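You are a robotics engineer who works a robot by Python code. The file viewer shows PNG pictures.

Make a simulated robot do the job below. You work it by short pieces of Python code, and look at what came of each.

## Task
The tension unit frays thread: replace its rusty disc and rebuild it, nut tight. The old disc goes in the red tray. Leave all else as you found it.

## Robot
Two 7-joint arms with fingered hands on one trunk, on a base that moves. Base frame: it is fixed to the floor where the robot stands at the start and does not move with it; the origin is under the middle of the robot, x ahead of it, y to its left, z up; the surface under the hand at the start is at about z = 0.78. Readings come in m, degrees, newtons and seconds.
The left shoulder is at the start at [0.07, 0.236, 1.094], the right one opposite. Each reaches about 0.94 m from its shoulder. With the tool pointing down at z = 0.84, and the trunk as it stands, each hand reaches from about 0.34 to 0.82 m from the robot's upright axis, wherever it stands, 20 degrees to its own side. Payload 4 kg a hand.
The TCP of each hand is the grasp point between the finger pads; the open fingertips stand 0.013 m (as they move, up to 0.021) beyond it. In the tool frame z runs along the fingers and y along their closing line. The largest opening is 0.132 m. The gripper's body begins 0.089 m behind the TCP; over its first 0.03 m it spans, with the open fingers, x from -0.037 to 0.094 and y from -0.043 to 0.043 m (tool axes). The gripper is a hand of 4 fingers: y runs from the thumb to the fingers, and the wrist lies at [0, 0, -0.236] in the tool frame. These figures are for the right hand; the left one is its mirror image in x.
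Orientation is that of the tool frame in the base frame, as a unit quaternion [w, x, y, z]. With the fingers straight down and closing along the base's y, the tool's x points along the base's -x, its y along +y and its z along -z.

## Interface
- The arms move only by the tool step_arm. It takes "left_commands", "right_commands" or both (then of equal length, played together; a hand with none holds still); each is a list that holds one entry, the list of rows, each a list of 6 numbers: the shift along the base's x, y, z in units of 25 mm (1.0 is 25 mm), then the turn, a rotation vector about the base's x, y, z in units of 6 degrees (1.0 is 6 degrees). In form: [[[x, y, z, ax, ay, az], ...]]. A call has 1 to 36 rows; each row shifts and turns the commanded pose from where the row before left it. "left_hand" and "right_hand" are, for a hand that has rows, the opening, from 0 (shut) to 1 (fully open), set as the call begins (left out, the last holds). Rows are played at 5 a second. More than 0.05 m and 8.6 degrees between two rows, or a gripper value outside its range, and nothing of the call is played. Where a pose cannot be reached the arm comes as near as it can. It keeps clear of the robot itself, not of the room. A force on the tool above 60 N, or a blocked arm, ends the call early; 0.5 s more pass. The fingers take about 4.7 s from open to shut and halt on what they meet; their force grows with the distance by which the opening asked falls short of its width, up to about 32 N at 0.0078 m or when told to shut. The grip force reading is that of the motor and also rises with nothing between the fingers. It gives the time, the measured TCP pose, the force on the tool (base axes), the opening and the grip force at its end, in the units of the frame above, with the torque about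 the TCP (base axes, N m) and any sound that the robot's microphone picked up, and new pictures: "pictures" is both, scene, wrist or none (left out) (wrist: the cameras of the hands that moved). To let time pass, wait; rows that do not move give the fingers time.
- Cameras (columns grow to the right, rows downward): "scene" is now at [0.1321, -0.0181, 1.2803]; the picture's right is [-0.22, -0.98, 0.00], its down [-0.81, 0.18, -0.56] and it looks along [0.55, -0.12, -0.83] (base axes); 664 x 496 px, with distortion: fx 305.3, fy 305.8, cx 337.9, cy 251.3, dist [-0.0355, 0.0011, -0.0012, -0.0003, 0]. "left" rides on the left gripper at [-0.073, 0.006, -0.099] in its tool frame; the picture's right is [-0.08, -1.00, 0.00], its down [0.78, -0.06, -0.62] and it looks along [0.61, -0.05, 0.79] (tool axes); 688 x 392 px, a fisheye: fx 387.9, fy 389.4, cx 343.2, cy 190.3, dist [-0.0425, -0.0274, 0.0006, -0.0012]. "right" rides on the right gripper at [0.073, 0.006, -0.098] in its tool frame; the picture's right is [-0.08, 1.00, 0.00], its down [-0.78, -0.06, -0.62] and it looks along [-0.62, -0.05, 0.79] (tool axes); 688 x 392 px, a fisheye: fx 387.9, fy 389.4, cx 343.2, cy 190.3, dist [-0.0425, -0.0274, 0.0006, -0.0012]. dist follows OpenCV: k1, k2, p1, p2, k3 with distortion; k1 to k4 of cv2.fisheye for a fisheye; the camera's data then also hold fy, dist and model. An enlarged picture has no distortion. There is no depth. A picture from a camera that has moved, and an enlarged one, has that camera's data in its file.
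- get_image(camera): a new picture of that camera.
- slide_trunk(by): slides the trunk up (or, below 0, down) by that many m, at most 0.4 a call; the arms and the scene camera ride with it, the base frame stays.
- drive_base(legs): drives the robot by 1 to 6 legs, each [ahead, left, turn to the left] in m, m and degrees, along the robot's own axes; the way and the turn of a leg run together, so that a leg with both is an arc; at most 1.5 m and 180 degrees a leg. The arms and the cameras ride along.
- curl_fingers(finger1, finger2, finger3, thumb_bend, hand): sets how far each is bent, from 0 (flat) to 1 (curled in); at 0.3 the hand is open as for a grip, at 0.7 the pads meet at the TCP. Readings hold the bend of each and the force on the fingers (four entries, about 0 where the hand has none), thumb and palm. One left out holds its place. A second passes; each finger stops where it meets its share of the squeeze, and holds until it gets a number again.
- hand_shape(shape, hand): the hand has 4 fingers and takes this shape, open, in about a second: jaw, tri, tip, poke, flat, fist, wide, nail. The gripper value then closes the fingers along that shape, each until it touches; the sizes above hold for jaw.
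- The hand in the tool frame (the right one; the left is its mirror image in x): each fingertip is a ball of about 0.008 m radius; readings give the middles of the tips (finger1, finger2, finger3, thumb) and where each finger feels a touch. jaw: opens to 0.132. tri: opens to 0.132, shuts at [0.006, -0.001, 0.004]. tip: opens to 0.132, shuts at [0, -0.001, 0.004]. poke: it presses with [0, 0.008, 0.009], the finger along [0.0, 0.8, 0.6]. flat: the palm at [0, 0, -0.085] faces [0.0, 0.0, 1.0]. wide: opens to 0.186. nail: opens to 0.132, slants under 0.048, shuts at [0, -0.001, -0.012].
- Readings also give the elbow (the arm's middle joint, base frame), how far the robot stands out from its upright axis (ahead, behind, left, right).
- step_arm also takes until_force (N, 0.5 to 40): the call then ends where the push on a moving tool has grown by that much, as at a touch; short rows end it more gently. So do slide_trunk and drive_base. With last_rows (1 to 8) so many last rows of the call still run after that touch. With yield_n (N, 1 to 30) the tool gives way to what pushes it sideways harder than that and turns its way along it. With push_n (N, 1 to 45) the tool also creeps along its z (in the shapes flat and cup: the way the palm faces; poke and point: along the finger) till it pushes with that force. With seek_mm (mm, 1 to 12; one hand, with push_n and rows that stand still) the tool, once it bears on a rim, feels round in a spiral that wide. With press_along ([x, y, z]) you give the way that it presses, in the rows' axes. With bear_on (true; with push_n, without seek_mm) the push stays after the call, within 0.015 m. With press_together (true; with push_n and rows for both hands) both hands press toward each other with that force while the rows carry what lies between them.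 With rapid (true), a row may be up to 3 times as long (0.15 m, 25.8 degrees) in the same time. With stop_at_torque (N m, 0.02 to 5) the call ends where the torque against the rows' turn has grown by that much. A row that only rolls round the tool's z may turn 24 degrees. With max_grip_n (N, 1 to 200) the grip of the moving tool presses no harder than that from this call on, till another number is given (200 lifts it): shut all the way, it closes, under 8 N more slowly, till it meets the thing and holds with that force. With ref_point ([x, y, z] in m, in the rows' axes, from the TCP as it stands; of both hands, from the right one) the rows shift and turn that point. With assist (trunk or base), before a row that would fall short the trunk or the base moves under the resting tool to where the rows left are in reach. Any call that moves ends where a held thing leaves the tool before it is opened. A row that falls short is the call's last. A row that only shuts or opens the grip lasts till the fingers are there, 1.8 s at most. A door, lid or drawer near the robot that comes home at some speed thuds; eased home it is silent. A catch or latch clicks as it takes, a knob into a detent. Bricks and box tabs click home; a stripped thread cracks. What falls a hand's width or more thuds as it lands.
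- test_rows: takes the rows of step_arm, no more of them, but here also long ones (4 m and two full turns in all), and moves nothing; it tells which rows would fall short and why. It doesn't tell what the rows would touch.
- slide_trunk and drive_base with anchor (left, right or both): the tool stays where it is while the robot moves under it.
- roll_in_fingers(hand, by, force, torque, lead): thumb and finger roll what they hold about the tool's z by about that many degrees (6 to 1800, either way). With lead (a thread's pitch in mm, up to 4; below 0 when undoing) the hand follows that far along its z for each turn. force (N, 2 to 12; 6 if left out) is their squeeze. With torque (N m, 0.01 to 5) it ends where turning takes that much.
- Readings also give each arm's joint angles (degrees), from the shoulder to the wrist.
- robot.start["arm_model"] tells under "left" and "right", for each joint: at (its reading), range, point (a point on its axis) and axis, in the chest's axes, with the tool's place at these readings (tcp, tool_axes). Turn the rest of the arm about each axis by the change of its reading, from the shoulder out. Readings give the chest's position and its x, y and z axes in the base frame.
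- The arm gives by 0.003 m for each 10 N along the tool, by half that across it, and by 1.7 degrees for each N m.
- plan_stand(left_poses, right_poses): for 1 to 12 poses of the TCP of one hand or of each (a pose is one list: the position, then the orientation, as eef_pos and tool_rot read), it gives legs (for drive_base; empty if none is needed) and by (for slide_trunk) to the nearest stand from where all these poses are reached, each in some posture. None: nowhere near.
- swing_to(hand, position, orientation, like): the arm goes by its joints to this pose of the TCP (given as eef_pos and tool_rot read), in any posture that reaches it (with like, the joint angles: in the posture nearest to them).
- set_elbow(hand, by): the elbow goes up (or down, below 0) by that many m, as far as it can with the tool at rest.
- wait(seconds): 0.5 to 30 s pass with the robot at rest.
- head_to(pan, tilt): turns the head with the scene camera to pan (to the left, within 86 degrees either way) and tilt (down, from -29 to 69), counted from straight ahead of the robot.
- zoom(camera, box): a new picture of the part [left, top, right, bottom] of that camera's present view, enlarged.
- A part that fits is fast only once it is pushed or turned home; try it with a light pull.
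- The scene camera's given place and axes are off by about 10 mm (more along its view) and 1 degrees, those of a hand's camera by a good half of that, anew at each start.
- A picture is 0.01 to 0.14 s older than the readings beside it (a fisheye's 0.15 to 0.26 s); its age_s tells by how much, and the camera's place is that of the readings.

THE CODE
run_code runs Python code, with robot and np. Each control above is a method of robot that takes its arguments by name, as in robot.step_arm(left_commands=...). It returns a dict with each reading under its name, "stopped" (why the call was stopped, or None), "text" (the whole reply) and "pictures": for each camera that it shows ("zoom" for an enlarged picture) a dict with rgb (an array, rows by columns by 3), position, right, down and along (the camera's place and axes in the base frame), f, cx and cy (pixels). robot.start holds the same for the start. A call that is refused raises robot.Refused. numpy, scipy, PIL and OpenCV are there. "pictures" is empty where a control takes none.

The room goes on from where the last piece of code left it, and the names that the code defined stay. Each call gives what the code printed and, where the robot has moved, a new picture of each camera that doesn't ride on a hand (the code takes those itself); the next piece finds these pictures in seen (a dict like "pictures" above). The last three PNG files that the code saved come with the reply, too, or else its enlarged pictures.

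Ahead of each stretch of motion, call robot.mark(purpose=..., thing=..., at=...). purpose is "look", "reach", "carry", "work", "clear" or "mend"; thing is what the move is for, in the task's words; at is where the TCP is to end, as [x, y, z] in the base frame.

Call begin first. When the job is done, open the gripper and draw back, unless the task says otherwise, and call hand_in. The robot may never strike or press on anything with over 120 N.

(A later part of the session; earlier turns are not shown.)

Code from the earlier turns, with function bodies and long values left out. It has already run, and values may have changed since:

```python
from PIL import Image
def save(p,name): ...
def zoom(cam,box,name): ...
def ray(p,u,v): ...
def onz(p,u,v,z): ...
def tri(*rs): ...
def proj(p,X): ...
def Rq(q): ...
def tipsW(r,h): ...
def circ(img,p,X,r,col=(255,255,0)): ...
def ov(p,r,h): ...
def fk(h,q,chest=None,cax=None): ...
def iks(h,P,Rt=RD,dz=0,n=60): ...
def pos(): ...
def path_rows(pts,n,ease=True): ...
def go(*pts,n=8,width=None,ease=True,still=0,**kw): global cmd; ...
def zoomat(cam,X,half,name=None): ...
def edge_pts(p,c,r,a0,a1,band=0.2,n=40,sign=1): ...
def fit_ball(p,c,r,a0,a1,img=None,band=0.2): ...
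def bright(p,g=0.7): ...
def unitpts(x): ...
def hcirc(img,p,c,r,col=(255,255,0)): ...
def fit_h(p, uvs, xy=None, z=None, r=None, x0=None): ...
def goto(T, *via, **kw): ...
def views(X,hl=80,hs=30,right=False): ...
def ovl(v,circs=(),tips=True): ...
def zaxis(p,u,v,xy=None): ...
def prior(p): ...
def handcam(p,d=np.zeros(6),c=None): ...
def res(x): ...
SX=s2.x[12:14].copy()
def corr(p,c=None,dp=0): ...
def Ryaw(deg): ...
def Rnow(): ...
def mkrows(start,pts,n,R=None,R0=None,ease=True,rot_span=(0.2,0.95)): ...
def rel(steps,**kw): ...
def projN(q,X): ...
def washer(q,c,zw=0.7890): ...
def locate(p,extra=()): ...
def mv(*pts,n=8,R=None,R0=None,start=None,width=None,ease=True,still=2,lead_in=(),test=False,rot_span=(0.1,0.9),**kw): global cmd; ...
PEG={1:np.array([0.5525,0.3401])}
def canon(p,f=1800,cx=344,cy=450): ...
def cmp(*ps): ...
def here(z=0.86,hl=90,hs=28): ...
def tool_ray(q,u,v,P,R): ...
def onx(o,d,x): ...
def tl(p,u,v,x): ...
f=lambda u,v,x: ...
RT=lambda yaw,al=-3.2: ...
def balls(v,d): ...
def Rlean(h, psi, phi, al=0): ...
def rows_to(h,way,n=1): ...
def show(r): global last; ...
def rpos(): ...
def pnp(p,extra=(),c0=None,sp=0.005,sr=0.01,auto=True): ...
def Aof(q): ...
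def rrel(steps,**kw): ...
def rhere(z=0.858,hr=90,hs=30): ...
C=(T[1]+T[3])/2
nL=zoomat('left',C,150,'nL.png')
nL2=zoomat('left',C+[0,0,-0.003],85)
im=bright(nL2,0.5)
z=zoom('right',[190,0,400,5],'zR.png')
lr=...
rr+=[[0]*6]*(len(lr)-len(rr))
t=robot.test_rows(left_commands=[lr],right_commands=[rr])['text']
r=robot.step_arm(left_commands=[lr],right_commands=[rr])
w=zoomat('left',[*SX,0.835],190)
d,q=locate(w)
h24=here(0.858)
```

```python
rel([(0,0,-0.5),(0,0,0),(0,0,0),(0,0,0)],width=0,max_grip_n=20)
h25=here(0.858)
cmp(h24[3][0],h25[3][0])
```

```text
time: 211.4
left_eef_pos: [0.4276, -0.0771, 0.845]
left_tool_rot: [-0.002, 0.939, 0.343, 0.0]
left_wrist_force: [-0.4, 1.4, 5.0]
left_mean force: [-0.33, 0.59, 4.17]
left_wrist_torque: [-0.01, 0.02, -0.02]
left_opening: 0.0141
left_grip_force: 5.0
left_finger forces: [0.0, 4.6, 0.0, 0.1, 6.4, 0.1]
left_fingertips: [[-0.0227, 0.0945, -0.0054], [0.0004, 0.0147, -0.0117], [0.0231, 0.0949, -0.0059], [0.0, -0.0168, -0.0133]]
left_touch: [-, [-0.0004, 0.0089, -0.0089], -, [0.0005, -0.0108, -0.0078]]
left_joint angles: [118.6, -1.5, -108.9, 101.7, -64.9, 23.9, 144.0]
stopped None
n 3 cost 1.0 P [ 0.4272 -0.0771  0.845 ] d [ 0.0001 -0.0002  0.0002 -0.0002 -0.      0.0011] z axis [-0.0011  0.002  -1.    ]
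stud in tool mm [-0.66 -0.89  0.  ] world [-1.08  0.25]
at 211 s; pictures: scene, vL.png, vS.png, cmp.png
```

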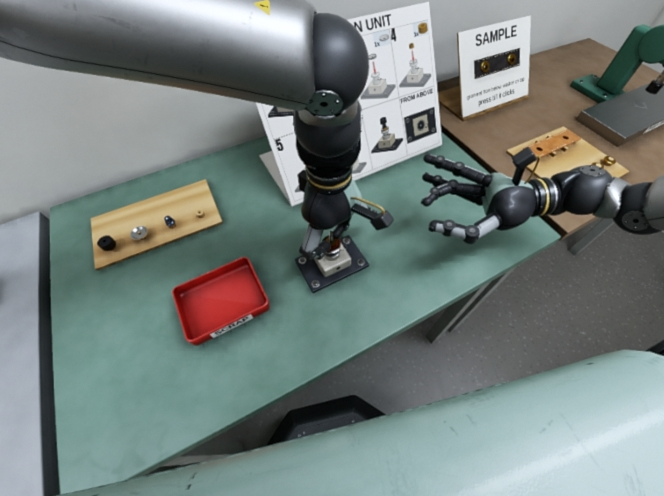

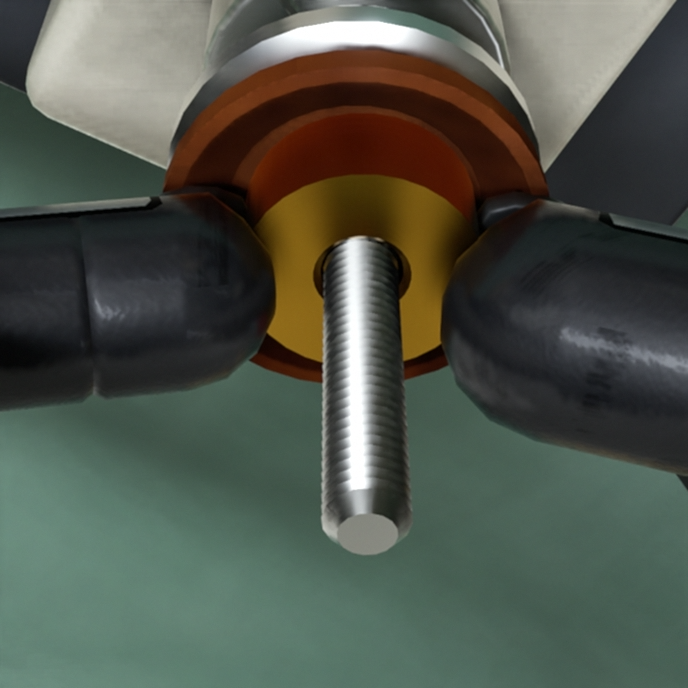

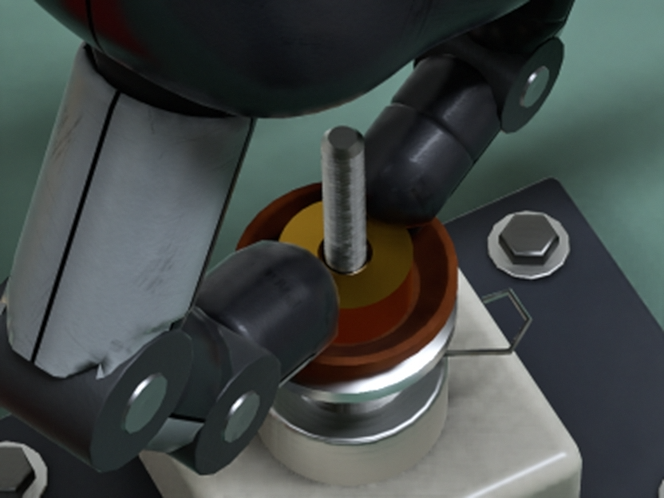

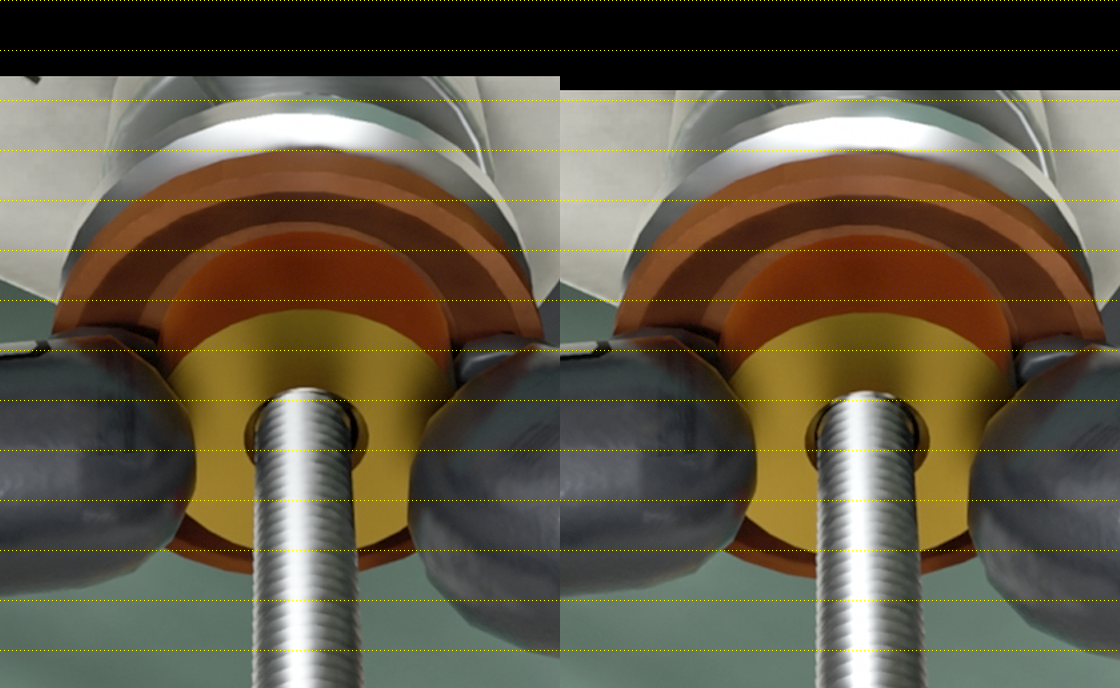

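```python
rel([(0,0,1),(0,0,1),(0,0,1),(0,0,1.5),(0,0,2),(0,0,2.5),(0,0,2.5),(0,0,1.5),(0,0,0),(0,0,0)])
h26=here(0.866)
cmp(h25[3][0],h26[3][0])
sv=zoomat('right',[*SX,0.862],55,'vR.png')
```

```text
time: 213.9
left_eef_pos: [0.4269, -0.0783, 0.8567]
left_tool_rot: [-0.001, 0.939, 0.343, 0.0]
left_wrist_force: [0.5, 0.9, -0.4]
left_mean force: [0.7, 1.1, -0.29]
left_wrist_torque: [-0.02, 0.0, 0.01]
left_opening: 0.0099
left_grip_force: 17.3
left_finger forces: [0.0, 12.8, 0.1, 0.1, 13.2, 0.0]
left_fingertips: [[-0.023, 0.086, -0.0004], [-0.0002, 0.0126, -0.0107], [0.023, 0.0884, -0.0011], [0.0001, -0.0165, -0.0118]]
left_touch: [-, [-0.0015, 0.0083, -0.0041], -, [-0.0011, -0.0096, -0.0036]]
left_joint angles: [119.6, -1.2, -107.9, 101.6, -65.8, 25.2, 143.7]
stopped None
n 3 cost 2.4 P [ 0.4273 -0.0777  0.857 ] d [ 0.0002  0.0001  0.0009 -0.0001 -0.      0.0011] z axis [-0.0009  0.0011 -1.    ]
stud in tool mm [-0.39 -1.36  0.  ] world [-1.18  0.79]
at 214 s; pictures: scene, vS.png, cmp.png, vR.png
```

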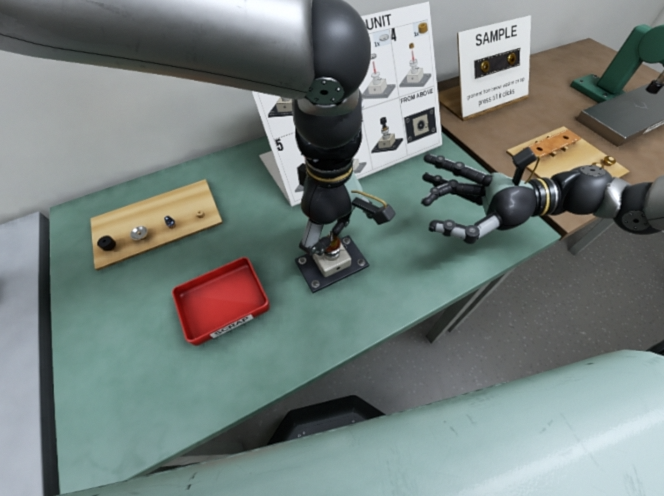

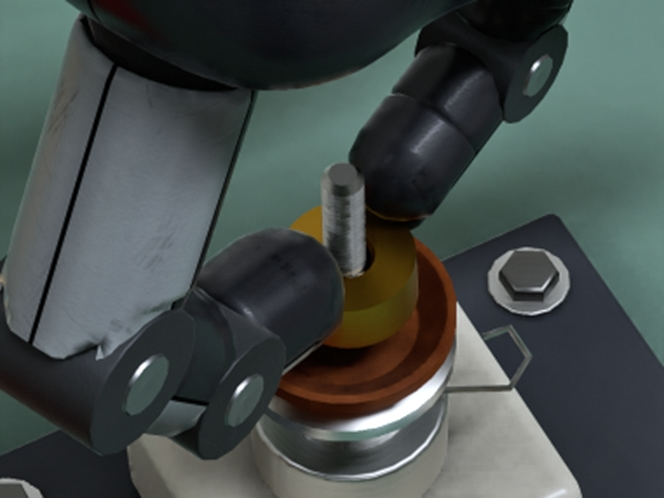

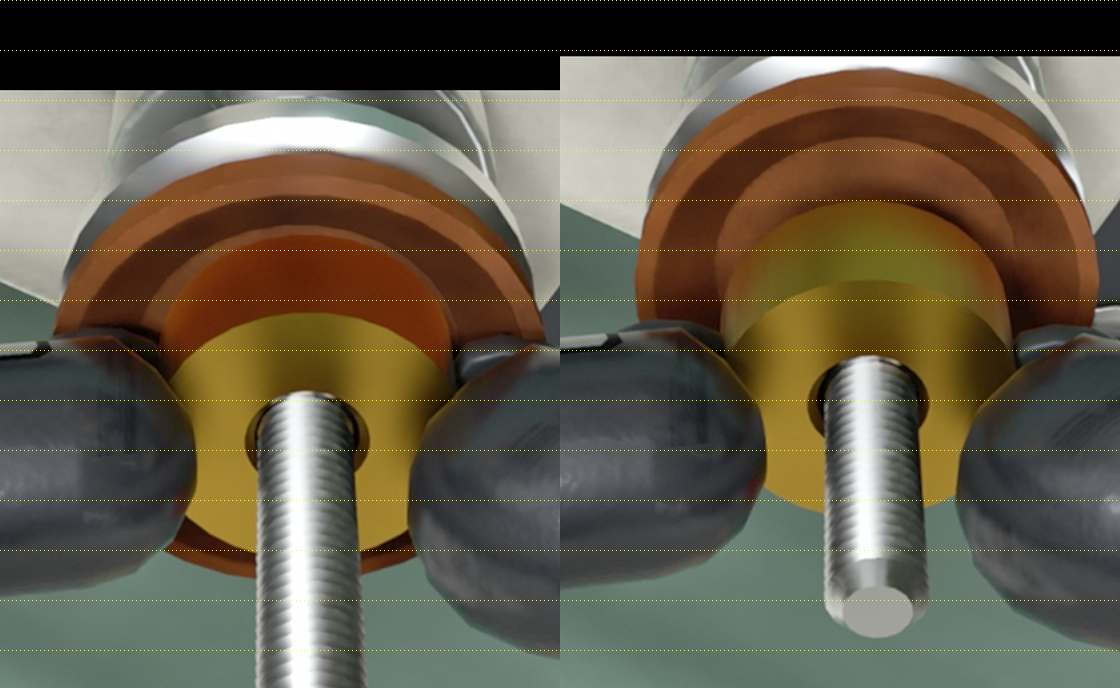

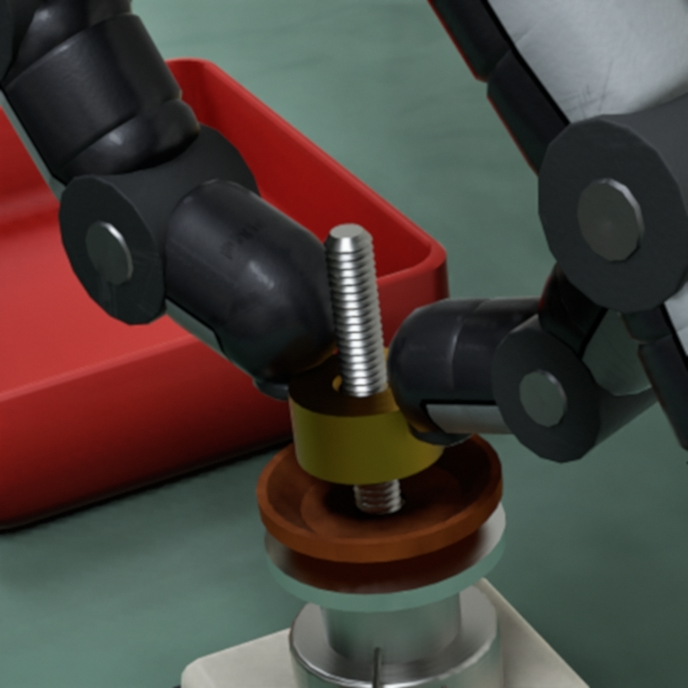

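```python
robot.mark(purpose='carry',thing='brass sleeve to a free peg',at=[0.597,0.166,0.803])
rel([(0,0.5,2),(0,0.1,3),(0,0,4),(0,0,4),(0,0,4),(0,0,3),(0,0,2),(0,0,0),(0,0,0)])
h27=here(0.886)
cmp(h26[3][0],h27[3][0])
sv=zoomat('right',[*SX,0.875],55,'vR.png')
```

```text
time: 215.8
left_eef_pos: [0.4271, -0.0782, 0.8801]
left_tool_rot: [-0.002, 0.939, 0.343, 0.0]
left_wrist_force: [0.0, 0.0, -0.7]
left_mean force: [0.64, 0.17, -0.07]
left_wrist_torque: [-0.03, -0.01, 0.01]
left_opening: 0.0092
left_grip_force: 20.0
left_finger forces: [0.1, 17.1, 0.1, 0.0, 17.1, 0.0]
left_fingertips: [[-0.0232, 0.0777, 0.0045], [-0.0002, 0.0126, -0.0107], [0.0224, 0.0783, 0.0046], [0.0001, -0.0165, -0.0118]]
left_touch: [-, [-0.0014, 0.0082, -0.003], -, [-0.0015, -0.0103, -0.0024]]
left_joint angles: [121.5, -0.4, -106.2, 101.4, -67.3, 27.6, 143.1]
stopped None
n 4 cost 1.5 P [ 0.4267 -0.0772  0.8794] d [-0.0001  0.0004 -0.0004 -0.0001  0.0001  0.001 ] z axis [-0.0018  0.0025 -1.    ]
stud in tool mm [-0.27 -0.66  0.  ] world [-0.63  0.33]
at 216 s; pictures: scene, vS.png, cmp.png, vR.png
```

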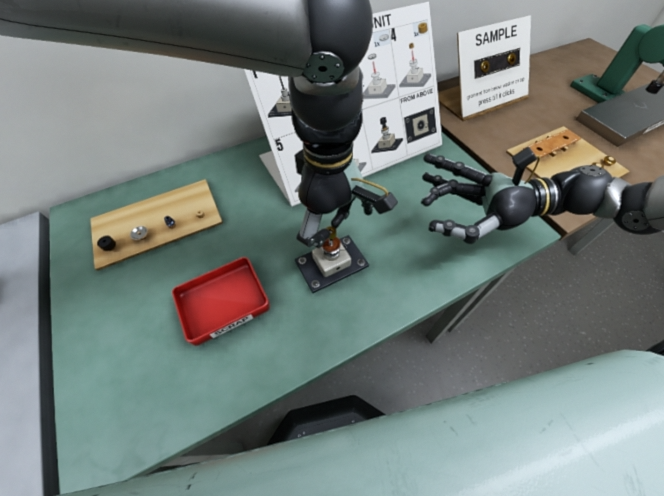

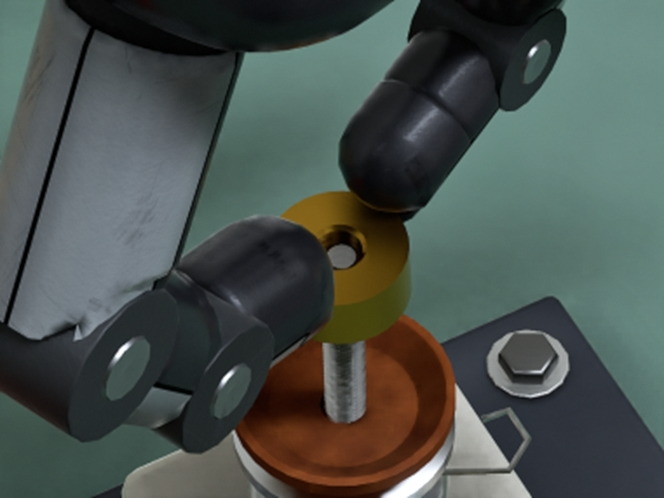

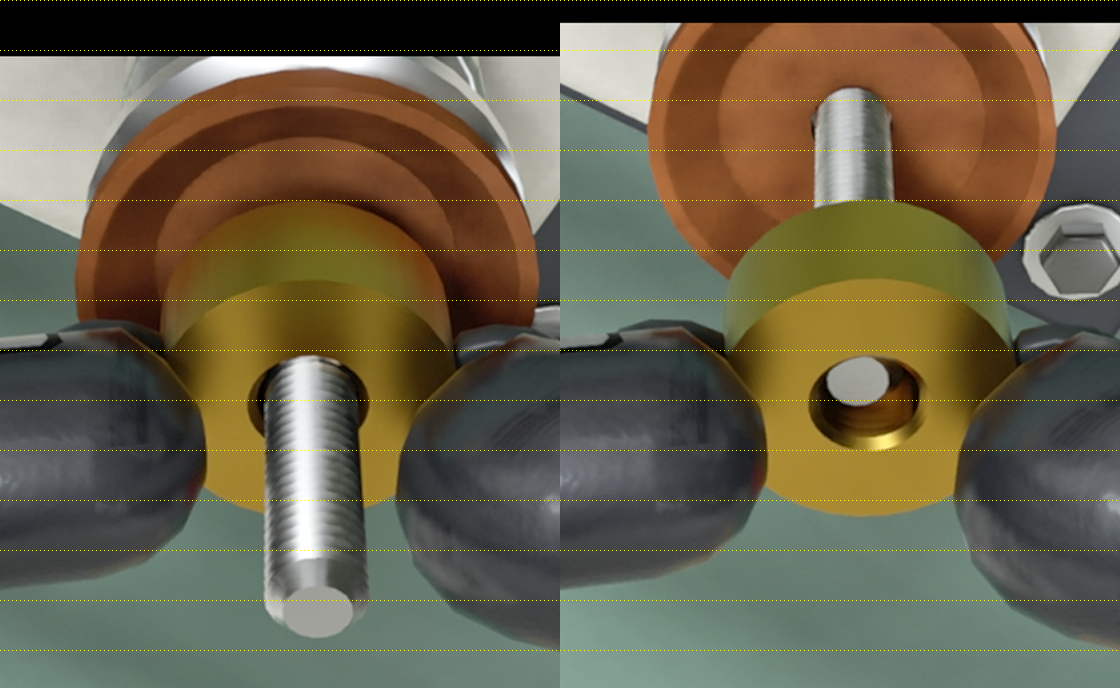

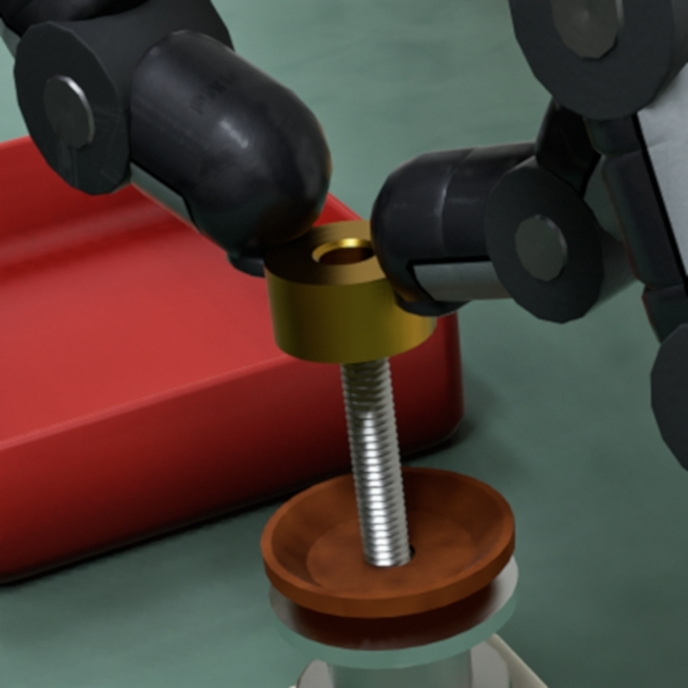

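```python
PEG[3]=np.array([0.5825,0.2240]); PEG[4]=np.array([0.5974,0.1659]); PEG[2]=np.array([0.5672,0.2819])
p0=h27[2]['P']; H=np.r_[PEG[4],0.831]+[0.001,0.002,0]
mv(p0+[0.005,0.01,0.04],H+[0,0,0.065],H+[0,0,0.03],H,start=p0,lead_in=[(0,0,3),(0,0,5),(0,0,6)],n=20,R=Ryaw(255),R0=Ryaw(220),test=True,still=3)
w28=zoomat('left',np.r_[PEG[4],0.80],190,'w.png')
v28=views(np.r_[PEG[4],0.818],hl=80,hs=30)
cmp(h27[3][0],v28[0])
```

```text
time: 221.1
left_eef_pos: [0.5993, 0.1675, 0.8286]
left_tool_rot: [-0.001, 0.792, 0.611, 0.002]
left_wrist_force: [0.2, -0.7, 0.0]
left_mean force: [0.03, -0.09, -0.5]
left_wrist_torque: [0.0, 0.02, 0.0]
left_opening: 0.0092
left_grip_force: 20.2
left_finger forces: [0.1, 17.1, 0.1, 0.0, 17.3, 0.0]
left_fingertips: [[-0.0232, 0.0777, 0.0045], [-0.0002, 0.0126, -0.0107], [0.0224, 0.0783, 0.0046], [0.0001, -0.0165, -0.0118]]
left_touch: [-, [-0.0001, 0.0084, -0.0035], -, [-0.0011, -0.0094, -0.0028]]
left_joint angles: [115.8, 22.3, -124.8, 85.6, -67.4, 25.3, 136.3]
stopped None aim [0.5984 0.1679 0.831 ]
at 221 s; pictures: scene, vL.png, vS.png, cmp.png
```

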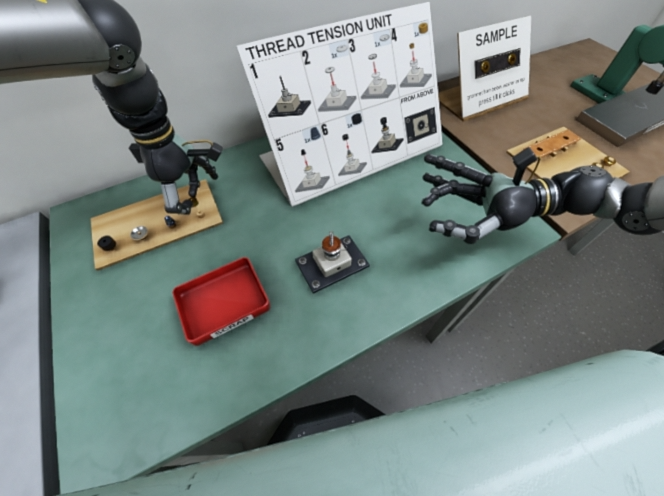

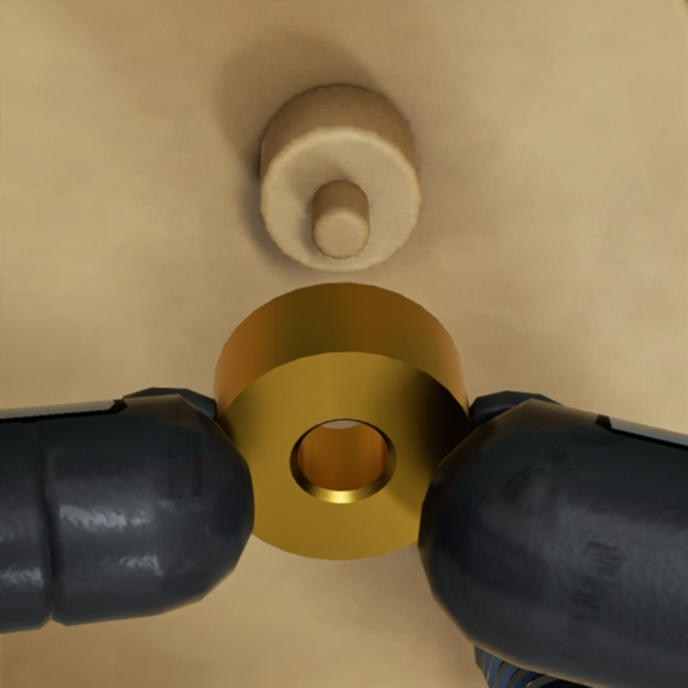

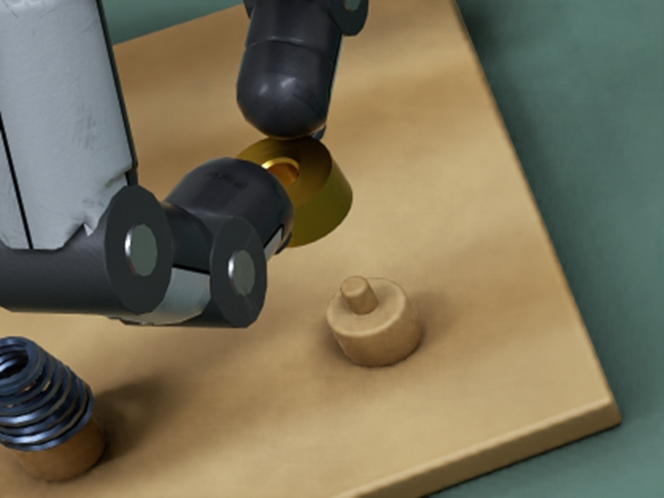

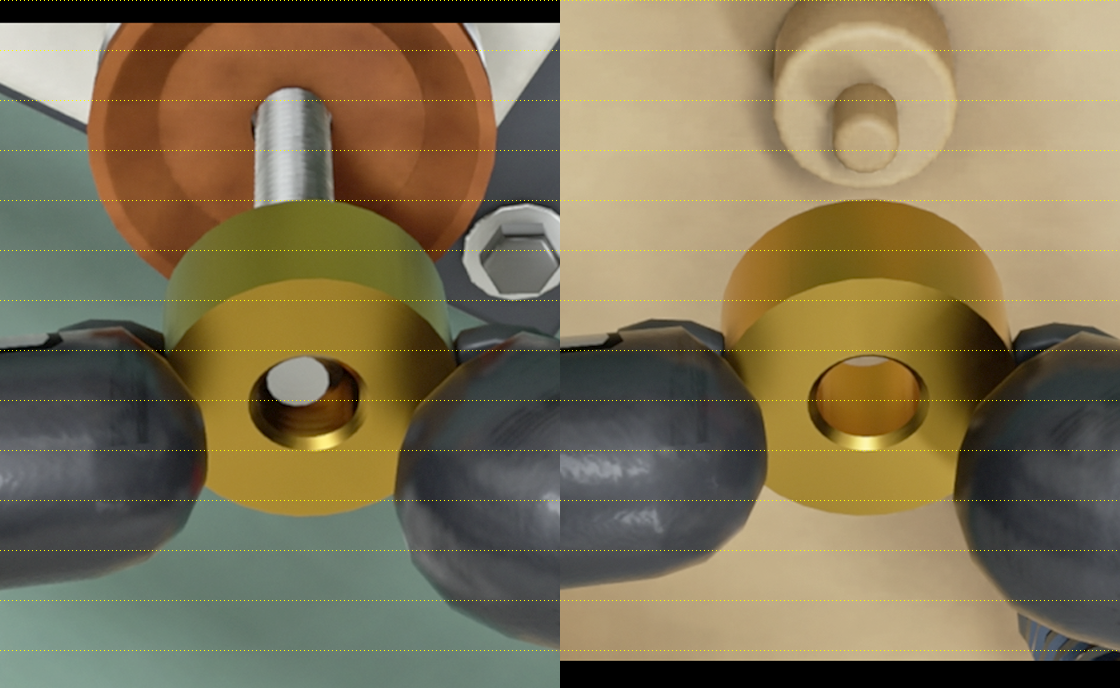

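```python
a=corr(v28[0]); b=corr(v28[1]); z0=a['P'][2]; print(a['P'],a['R'][:,2])
pin=onz(a,340.5,232,0.8037); top=onz(a,343.5,461,z0+0.0062); bot=fit_h(a,[(214,385),(260,309),(340,283),(420,309),(464,380)],z=z0-0.0045,r=0.01)[0]
pb=fit_h(a,[(262,140),(290,99),(340,85),(390,101),(417,145)],z=0.7885,r=0.0075)[0]
print('pin',pin,'top',top,'bot',bot,'pedbot',pb); print('scene',onz(b,354,286,0.803),onz(b,279,172,z0+0.0055))
dl=(pin[:2]-0.5*(top[:2]+bot[:2]))*1000; print(dl)
rel([(dl[0]*.4,dl[1]*.4,-3),(dl[0]*.4,dl[1]*.4,-5),(dl[0]*.2,dl[1]*.2,-5),(0,0,-3),(0,0,-1.5),(0,0,0),(0,0,0)])
v29=views(np.r_[PEG[4],0.808],hl=80,hs=30)
```

```text
[0.5995 0.1679 0.8286] [ 0.0017  0.0035 -1.    ]
pin [0.5977 0.1652 0.8037] top [0.5982 0.167  0.8348] bot [0.5987 0.1683 0.8241 0.01  ] pedbot [0.5977 0.1656 0.7885 0.0075]
scene [0.5979 0.1674 0.803 ] [0.5986 0.1692 0.8341]
[-0.7554 -2.4372]
time: 222.6
left_eef_pos: [0.5978, 0.1664, 0.813]
left_tool_rot: [-0.001, 0.792, 0.611, 0.002]
left_wrist_force: [0.3, -0.7, -0.5]
left_mean force: [-0.13, -0.07, -0.93]
left_wrist_torque: [0.03, 0.03, -0.01]
left_opening: 0.0093
left_grip_force: 20.0
left_finger forces: [0.0, 16.6, 0.0, 0.0, 16.8, 0.1]
left_fingertips: [[-0.0232, 0.0777, 0.0045], [-0.0002, 0.0126, -0.0107], [0.0241, 0.0767, 0.0046], [0.0001, -0.0165, -0.0118]]
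left_touch: [-, [-0.0011, 0.0077, -0.0022], -, [-0.0013, -0.01, -0.0028]]
left_joint angles: [114.1, 22.3, -124.6, 86.0, -66.6, 23.6, 137.0]
stopped None
at 223 s; pictures: scene, vL.png, vS.png
```

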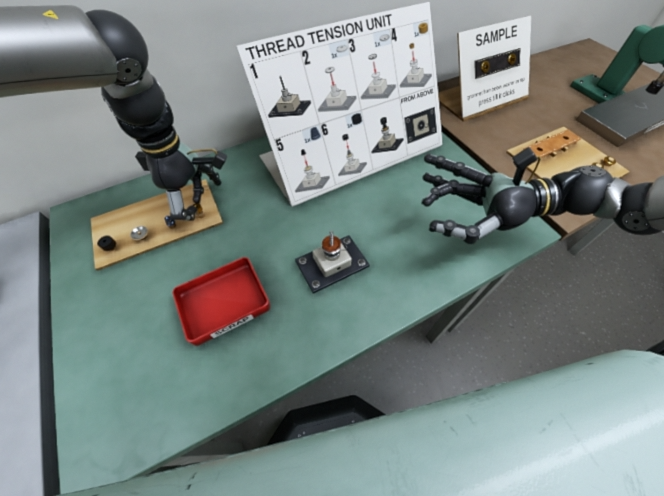

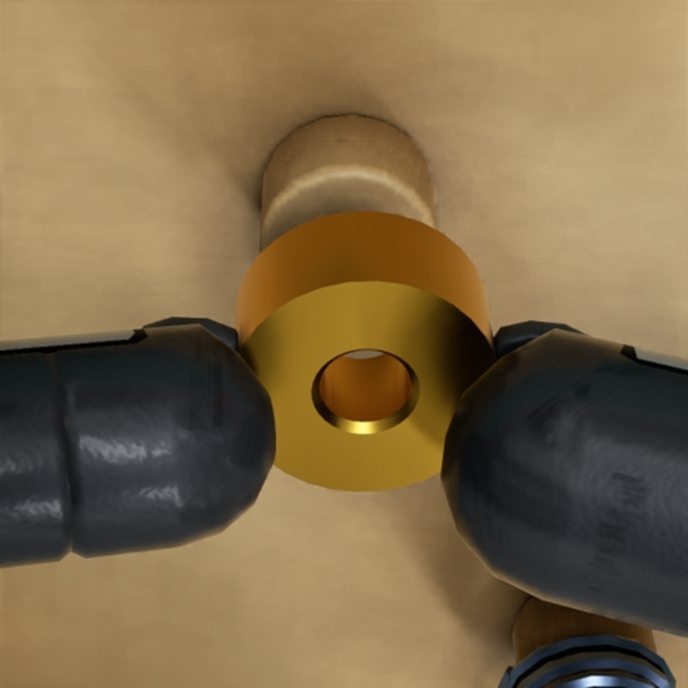

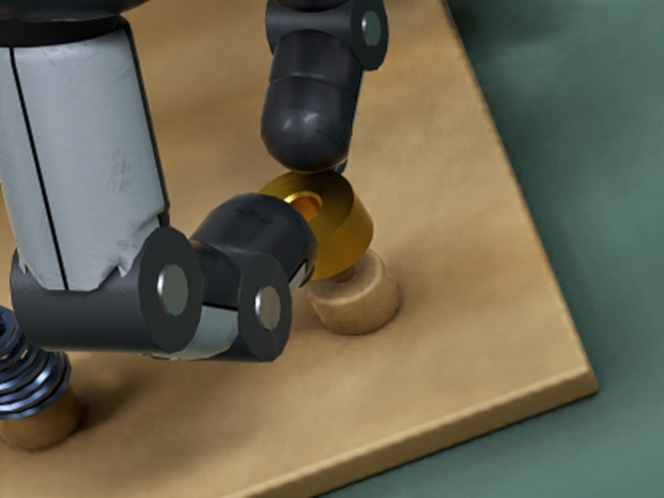

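```python
a0=handcam(h25[3][0],h25[1]); t0=onz(a0,362,275,0.8548); print('flat ref',t0,fit_h(a0,[(362,112)],xy=t0[:2],r=0.01,x0=np.r_[t0[:2],0.844,0.01]),fit_h(a0,[(362,175)],xy=t0[:2],z=0.8548,x0=np.r_[t0[:2],0.844,0.01]))
a=corr(v29[0]); b=corr(v29[1]); z0=a['P'][2]; print(a['P'])
print('top',onz(a,365.5,391,z0+0.0062),fit_h(a,[(365,281),(363,491),(242,352),(490,355)],r=0.01,x0=np.r_[0.598,0.166,z0+0.006,0.01]))
print('bot',fit_h(a,[(236,314),(282,238),(362,211),(442,238),(486,308)],z=z0-0.0038,r=0.01))
print('ped',fit_h(a,[(262,180),(295,132),(349,115),(405,133),(435,180)],z=0.7888,r=0.0075))
print('scene',fit_h(b,[(402,296),(390,322),(358,335),(333,330)],z=0.788,r=0.0075),onz(b,302,207,z0+0.0055), fit_h(corr(v28[1]),[(423,327),(411,353),(379,366),(354,361)],z=0.788,r=0.0075))
```

```text
flat ref [ 0.426  -0.077   0.8548] (array([ 0.426 , -0.077 ,  0.8461,  0.01  ]), np.float64(0.0)) (array([ 0.426 , -0.077 ,  0.8548,  0.0097]), np.float64(0.0))
[0.5978 0.1665 0.8125]
top [0.5966 0.1656 0.8187] (array([0.5972, 0.1691, 0.814 , 0.01  ]), np.float64(0.04))
bot (array([0.5969, 0.1666, 0.8087, 0.01  ]), np.float64(0.22))
ped (array([0.5977, 0.1661, 0.7888, 0.0075]), np.float64(0.16))
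scene (array([0.5977, 0.1671, 0.788 , 0.0075]), np.float64(0.07)) [0.5961 0.1672 0.818 ] (array([0.598 , 0.1673, 0.788 , 0.0075]), np.float64(0.06))
at 223 s; pictures: none, as the robot has not moved
```

```python
rel([(0.6,-0.1,-1.5),(0.3,0,-1.5),(0,0,-1.5),(0,0,-1.5),(0,0,-1.5),(0,0,-1.5),(0,0,-1),(0,0,-0.8)],until_force=2.5)
v30=views(np.r_[PEG[4],0.804],hl=80,hs=30); print(corr(v30[0])['P'])
```

```text
time: 225.1
left_eef_pos: [0.5994, 0.1653, 0.802]
left_tool_rot: [-0.001, 0.792, 0.611, 0.002]
left_wrist_force: [0.5, 0.3, 0.1]
left_wrist_torque: [-0.01, 0.01, -0.02]
left_opening: 0.0093
left_grip_force: 20.0
left_finger forces: [0.0, 16.7, 0.0, 0.0, 17.2, 0.1]
left_fingertips: [[-0.0232, 0.0777, 0.0045], [-0.0002, 0.0126, -0.0107], [0.0241, 0.0767, 0.0046], [0.0001, -0.0165, -0.0118]]
left_touch: [-, [-0.0011, 0.008, -0.0032], -, [-0.0007, -0.0098, -0.0028]]
left_joint angles: [112.8, 22.1, -124.7, 85.3, -66.0, 22.8, 136.8]
stopped in row 8 (left hand): the force on the tool changed by as much as was asked; the commanded pose now lies on the row's line, as far along as the tool got
stopped stopped in row 8 (left hand): the force on the tool changed by as much as was asked; the commanded pose now lies on the row's line, as far along as the tool got
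[0.5991 0.1657 0.8019]
at 225 s; pictures: scene, vL.png, vS.png
```

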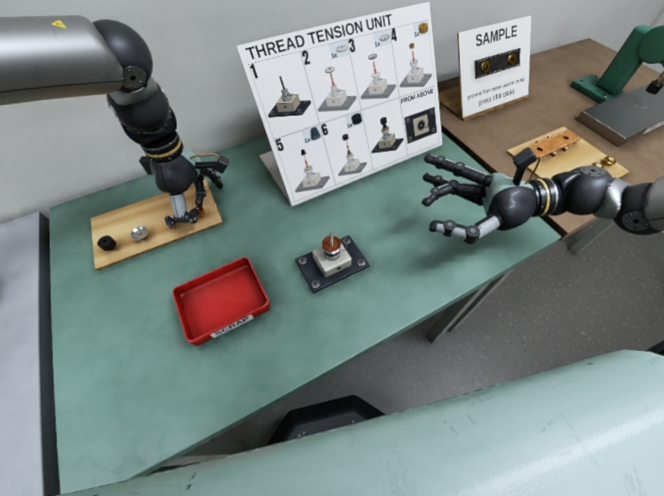

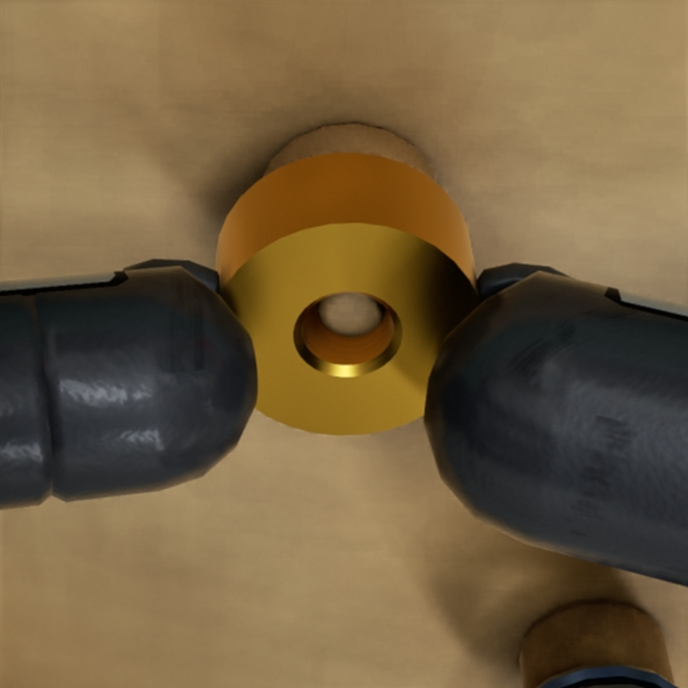

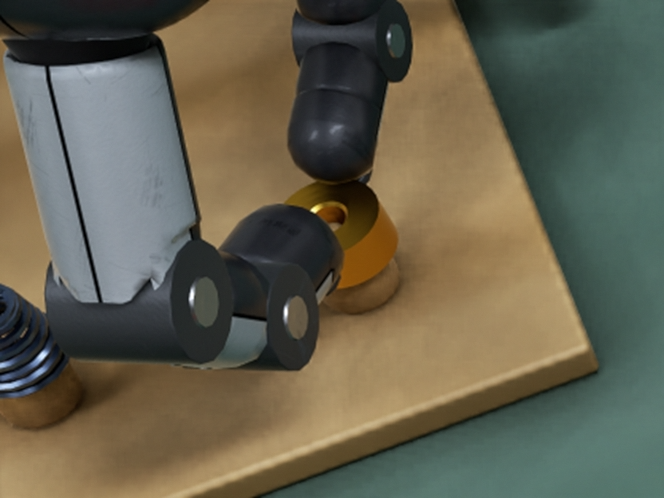

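```python
robot.mark(purpose='clear',thing='brass sleeve',at=[0.599,0.165,0.83])
mv(pos()+[0,0,0.028],n=4,lead_in=[(0,0,0),(0,0,0),(0,0,0)],width=0.037,still=0,max_grip_n=6)
robot.mark(purpose='reach',thing='rusty disc',at=[float(SX[0]),float(SX[1]),0.842])
p0=pos(); H=np.r_[SX,0.850]+[0.0008,-0.0008,0]
mv(p0+[-0.015,-0.025,0.08],H+[0.0,0.0,0.07],H+[0,0,0.035],H,n=22,R=Ryaw(220),R0=Ryaw(255),test=True)
h31=here(0.85,hl=110)
sv=zoomat('right',[*SX,0.853],50,'vR.png')
```

```text
time: 228.3
left_eef_pos: [0.5999, 0.1666, 0.83]
left_tool_rot: [-0.001, 0.792, 0.611, 0.002]
left_wrist_force: [-0.2, -0.4, -0.9]
left_wrist_torque: [-0.01, -0.02, -0.01]
left_opening: 0.0371
left_grip_force: 0.0
left_finger forces: [0.1, 0.1, 0.1, 0.0, 0.0, 0.0]
left_fingertips: [[-0.0228, 0.1009, -0.0101], [0.0001, 0.0259, -0.0103], [0.0219, 0.1019, -0.0115], [0.0009, -0.0278, -0.0125]]
left_joint angles: [115.3, 22.4, -123.6, 85.4, -68.4, 24.8, 136.1]
stopped None aim [0.5994 0.1653 0.83  ]
time: 233.1
left_eef_pos: [0.4257, -0.0777, 0.8501]
left_tool_rot: [-0.002, 0.938, 0.346, -0.001]
left_wrist_force: [0.4, -0.3, 0.2]
left_mean force: [-0.49, 0.01, -0.11]
left_wrist_torque: [-0.01, 0.01, -0.02]
left_opening: 0.0371
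left_grip_force: 0.1
left_finger forces: [0.1, 0.0, 0.1, 0.1, 0.0, 0.1]
left_fingertips: [[-0.0228, 0.1009, -0.0101], [0.0001, 0.0259, -0.0103], [0.0219, 0.1019, -0.0115], [0.0009, -0.0278, -0.0125]]
left_joint angles: [120.0, -1.8, -109.4, 101.9, -63.9, 25.3, 144.7]
stopped None aim [ 0.4269 -0.0777  0.85  ]
n 3 cost 0.5 P [ 0.4257 -0.0777  0.8502] d [ 0.0004  0.0002  0.0001  0.0001 -0.      0.0003] z axis [-0.0035  0.0033 -1.    ]
stud in tool mm [ 0.85 -0.33  0.  ] world [0.43 0.8 ]
at 233 s; pictures: scene, vL.png, vS.png, vR.png
```

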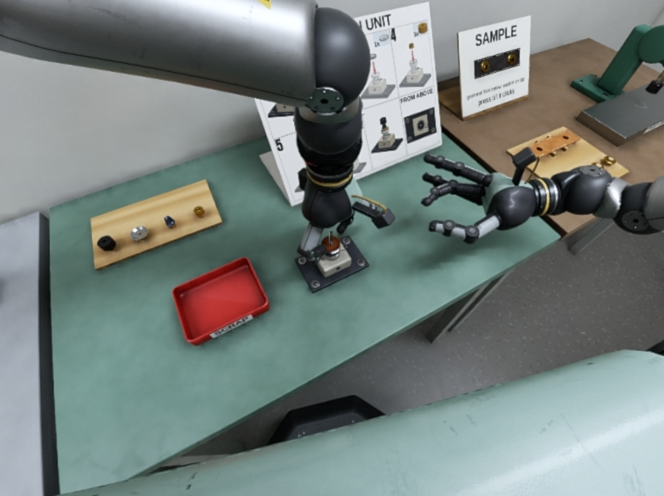

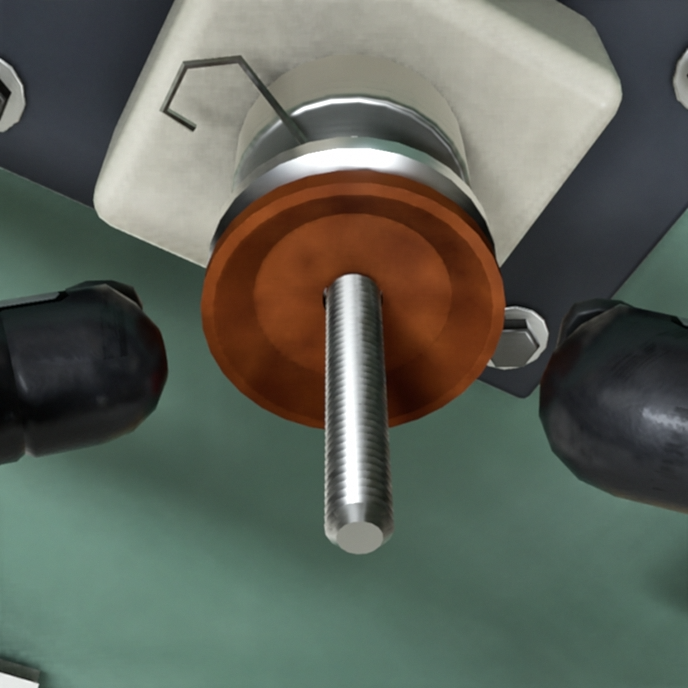

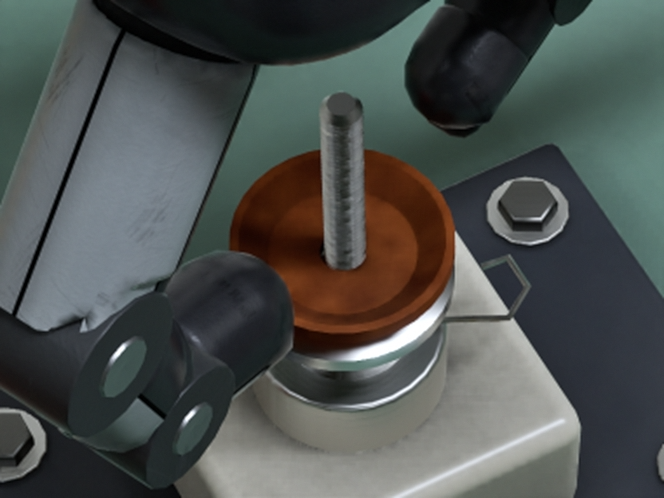

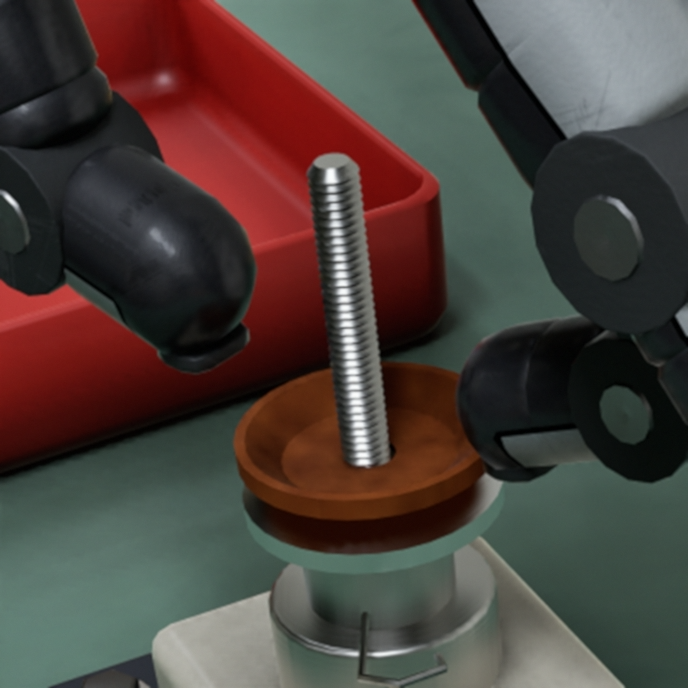

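```python
rel([(0.1,0.4,-2),(0.1,0.3,-3),(0,0,-2.5),(0,0,-1.5),(0,0,0)])
rel([(0,0,0)]*4,width=0,max_grip_n=6)
h32=here(0.85,hl=110)
sv=zoomat('right',[*SX,0.853],50,'vR.png')
```

```text
time: 234.4
left_eef_pos: [0.4271, -0.0771, 0.8407]
left_tool_rot: [-0.002, 0.938, 0.346, -0.001]
left_wrist_force: [-0.1, 0.1, 0.0]
left_wrist_torque: [0.0, 0.02, -0.01]
left_opening: 0.0371
left_grip_force: 0.2
left_finger forces: [0.0, 0.0, 0.1, 0.0, 0.0, 0.1]
left_fingertips: [[-0.0228, 0.1009, -0.0101], [0.0001, 0.0259, -0.0103], [0.0219, 0.1019, -0.0115], [0.0009, -0.0278, -0.0125]]
left_joint angles: [118.9, -2.0, -110.0, 101.8, -63.5, 24.2, 144.7]
stopped None
time: 236.1
left_eef_pos: [0.4264, -0.0787, 0.8415]
left_tool_rot: [-0.002, 0.938, 0.346, -0.001]
left_wrist_force: [-0.1, 0.5, 4.0]
left_mean force: [-0.14, 0.05, 1.16]
left_wrist_torque: [-0.03, 0.01, 0.03]
left_opening: 0.0263
left_grip_force: 5.3
left_finger forces: [0.0, 4.0, 0.0, 0.1, 4.7, 0.0]
left_fingertips: [[-0.0227, 0.0903, -0.0018], [0.0008, 0.0202, -0.0113], [0.0238, 0.0909, -0.0031], [0.0003, -0.023, -0.0134]]
left_touch: [-, [0.0009, 0.0151, -0.0069], -, [-0.0007, -0.0185, -0.006]]
left_joint angles: [119.0, -2.0, -109.9, 101.8, -63.6, 24.3, 144.7]
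stopped None
n 3 cost 1.8 P [ 0.4262 -0.0779  0.8419] d [-0.0004  0.0008  0.0001  0.0004  0.0004  0.0005] z axis [-0.0034  0.0029 -1.    ]
stud in tool mm [ 0.55 -0.81  0.  ] world [-0.11  0.97]
at 236 s; pictures: scene, vL.png, vS.png, vR.png
```

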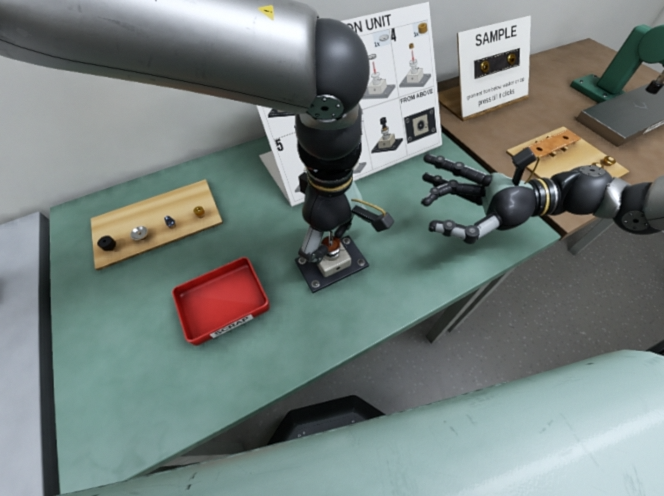

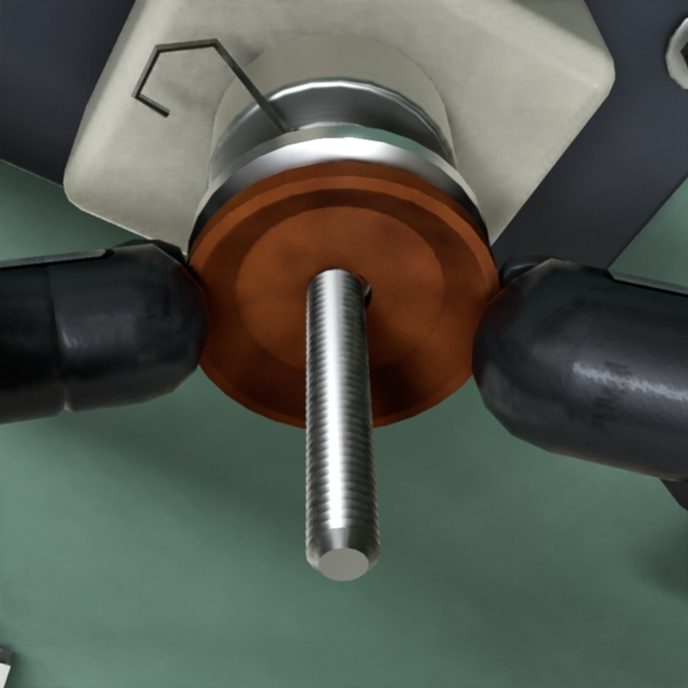

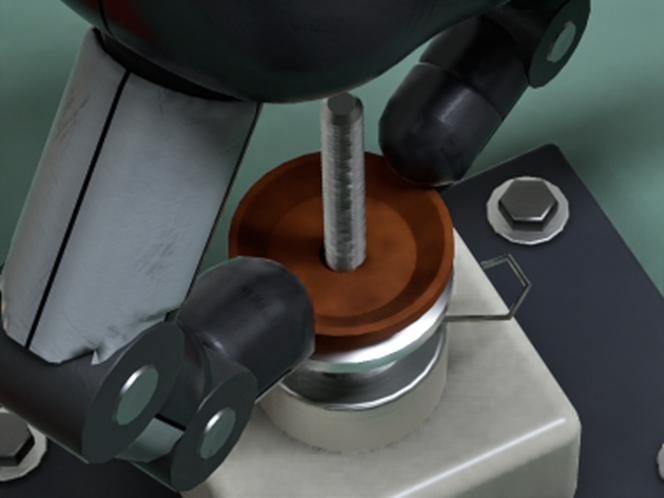

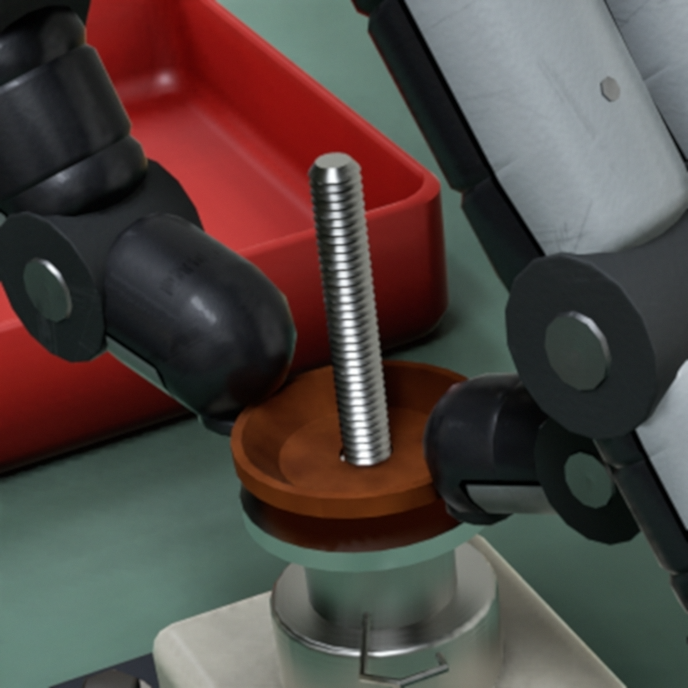

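```python
rel([(0.1,0.3,-0.6),(0,0,0),(0,0,0),(0,0,0),(0,0,0)],width=0,max_grip_n=12)
h33=here(0.85,hl=110)
robot.mark(purpose='carry',thing='rusty disc to the red tray',at=[0.395,0.125,0.80])
rel([(0,0,0.7),(0,0,0.8),(0,0,1),(0,0,1.5),(0,0,2),(0,0,2.5),(0,0,2.5),(0,0,1.5),(0,0,0),(0,0,0)])
h34=here(0.86,hl=110)
cmp(h33[3][0],h34[3][0])
sv=zoomat('right',[*SX,0.856],50,'vR.png')
```

```text
time: 237.2
left_eef_pos: [0.4269, -0.078, 0.8406]
left_tool_rot: [-0.002, 0.938, 0.346, -0.001]
left_wrist_force: [-1.7, -0.6, 2.3]
left_mean force: [-1.99, -0.38, 2.34]
left_wrist_torque: [0.01, 0.0, 0.0]
left_opening: 0.0263
left_grip_force: 5.2
left_finger forces: [0.0, 4.4, 0.0, 0.1, 5.9, 0.1]
left_fingertips: [[-0.0234, 0.0962, -0.006], [-0.0007, 0.0199, -0.0125], [0.0238, 0.0909, -0.0031], [0.0003, -0.023, -0.0134]]
left_touch: [-, [0.0014, 0.0151, -0.0061], -, [-0.0007, -0.0176, -0.0063]]
left_joint angles: [119.0, -2.0, -110.0, 101.6, -63.6, 24.4, 144.5]
stopped None
n 3 cost 1.0 P [ 0.4269 -0.0779  0.8417] d [0.     0.     0.0007 0.0001 0.0002 0.0001] z axis [-0.0042  0.0033 -1.    ]
stud in tool mm [ 0.08 -1.31  0.01] world [-0.79  1.05]
time: 239.3
left_eef_pos: [0.4269, -0.0781, 0.853]
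left_tool_rot: [-0.002, 0.938, 0.346, -0.001]
left_wrist_force: [-1.4, -1.6, -0.7]
left_mean force: [-0.97, -1.69, -0.81]
left_wrist_torque: [0.02, 0.04, 0.03]
left_opening: 0.026
left_grip_force: 5.2
left_finger forces: [0.0, 4.9, 0.0, 0.0, 5.2, 0.0]
left_fingertips: [[-0.0234, 0.0962, -0.006], [0.0, 0.0198, -0.0115], [0.0238, 0.0909, -0.0031], [0.0003, -0.023, -0.0134]]
left_touch: [-, [0.0015, 0.015, -0.0065], -, [-0.0011, -0.0174, -0.0053]]
left_joint angles: [120.0, -1.6, -109.1, 101.7, -64.4, 25.5, 144.4]
stopped None
n 3 cost 0.5 P [ 0.4266 -0.0777  0.8529] d [-0.0001 -0.0001  0.0003  0.      0.0002  0.0002] z axis [-0.0038  0.004  -1.    ]
stud in tool mm [ 0.14 -0.87  0.  ] world [-0.46  0.76]
at 239 s; pictures: scene, vS.png, cmp.png, vR.png
```

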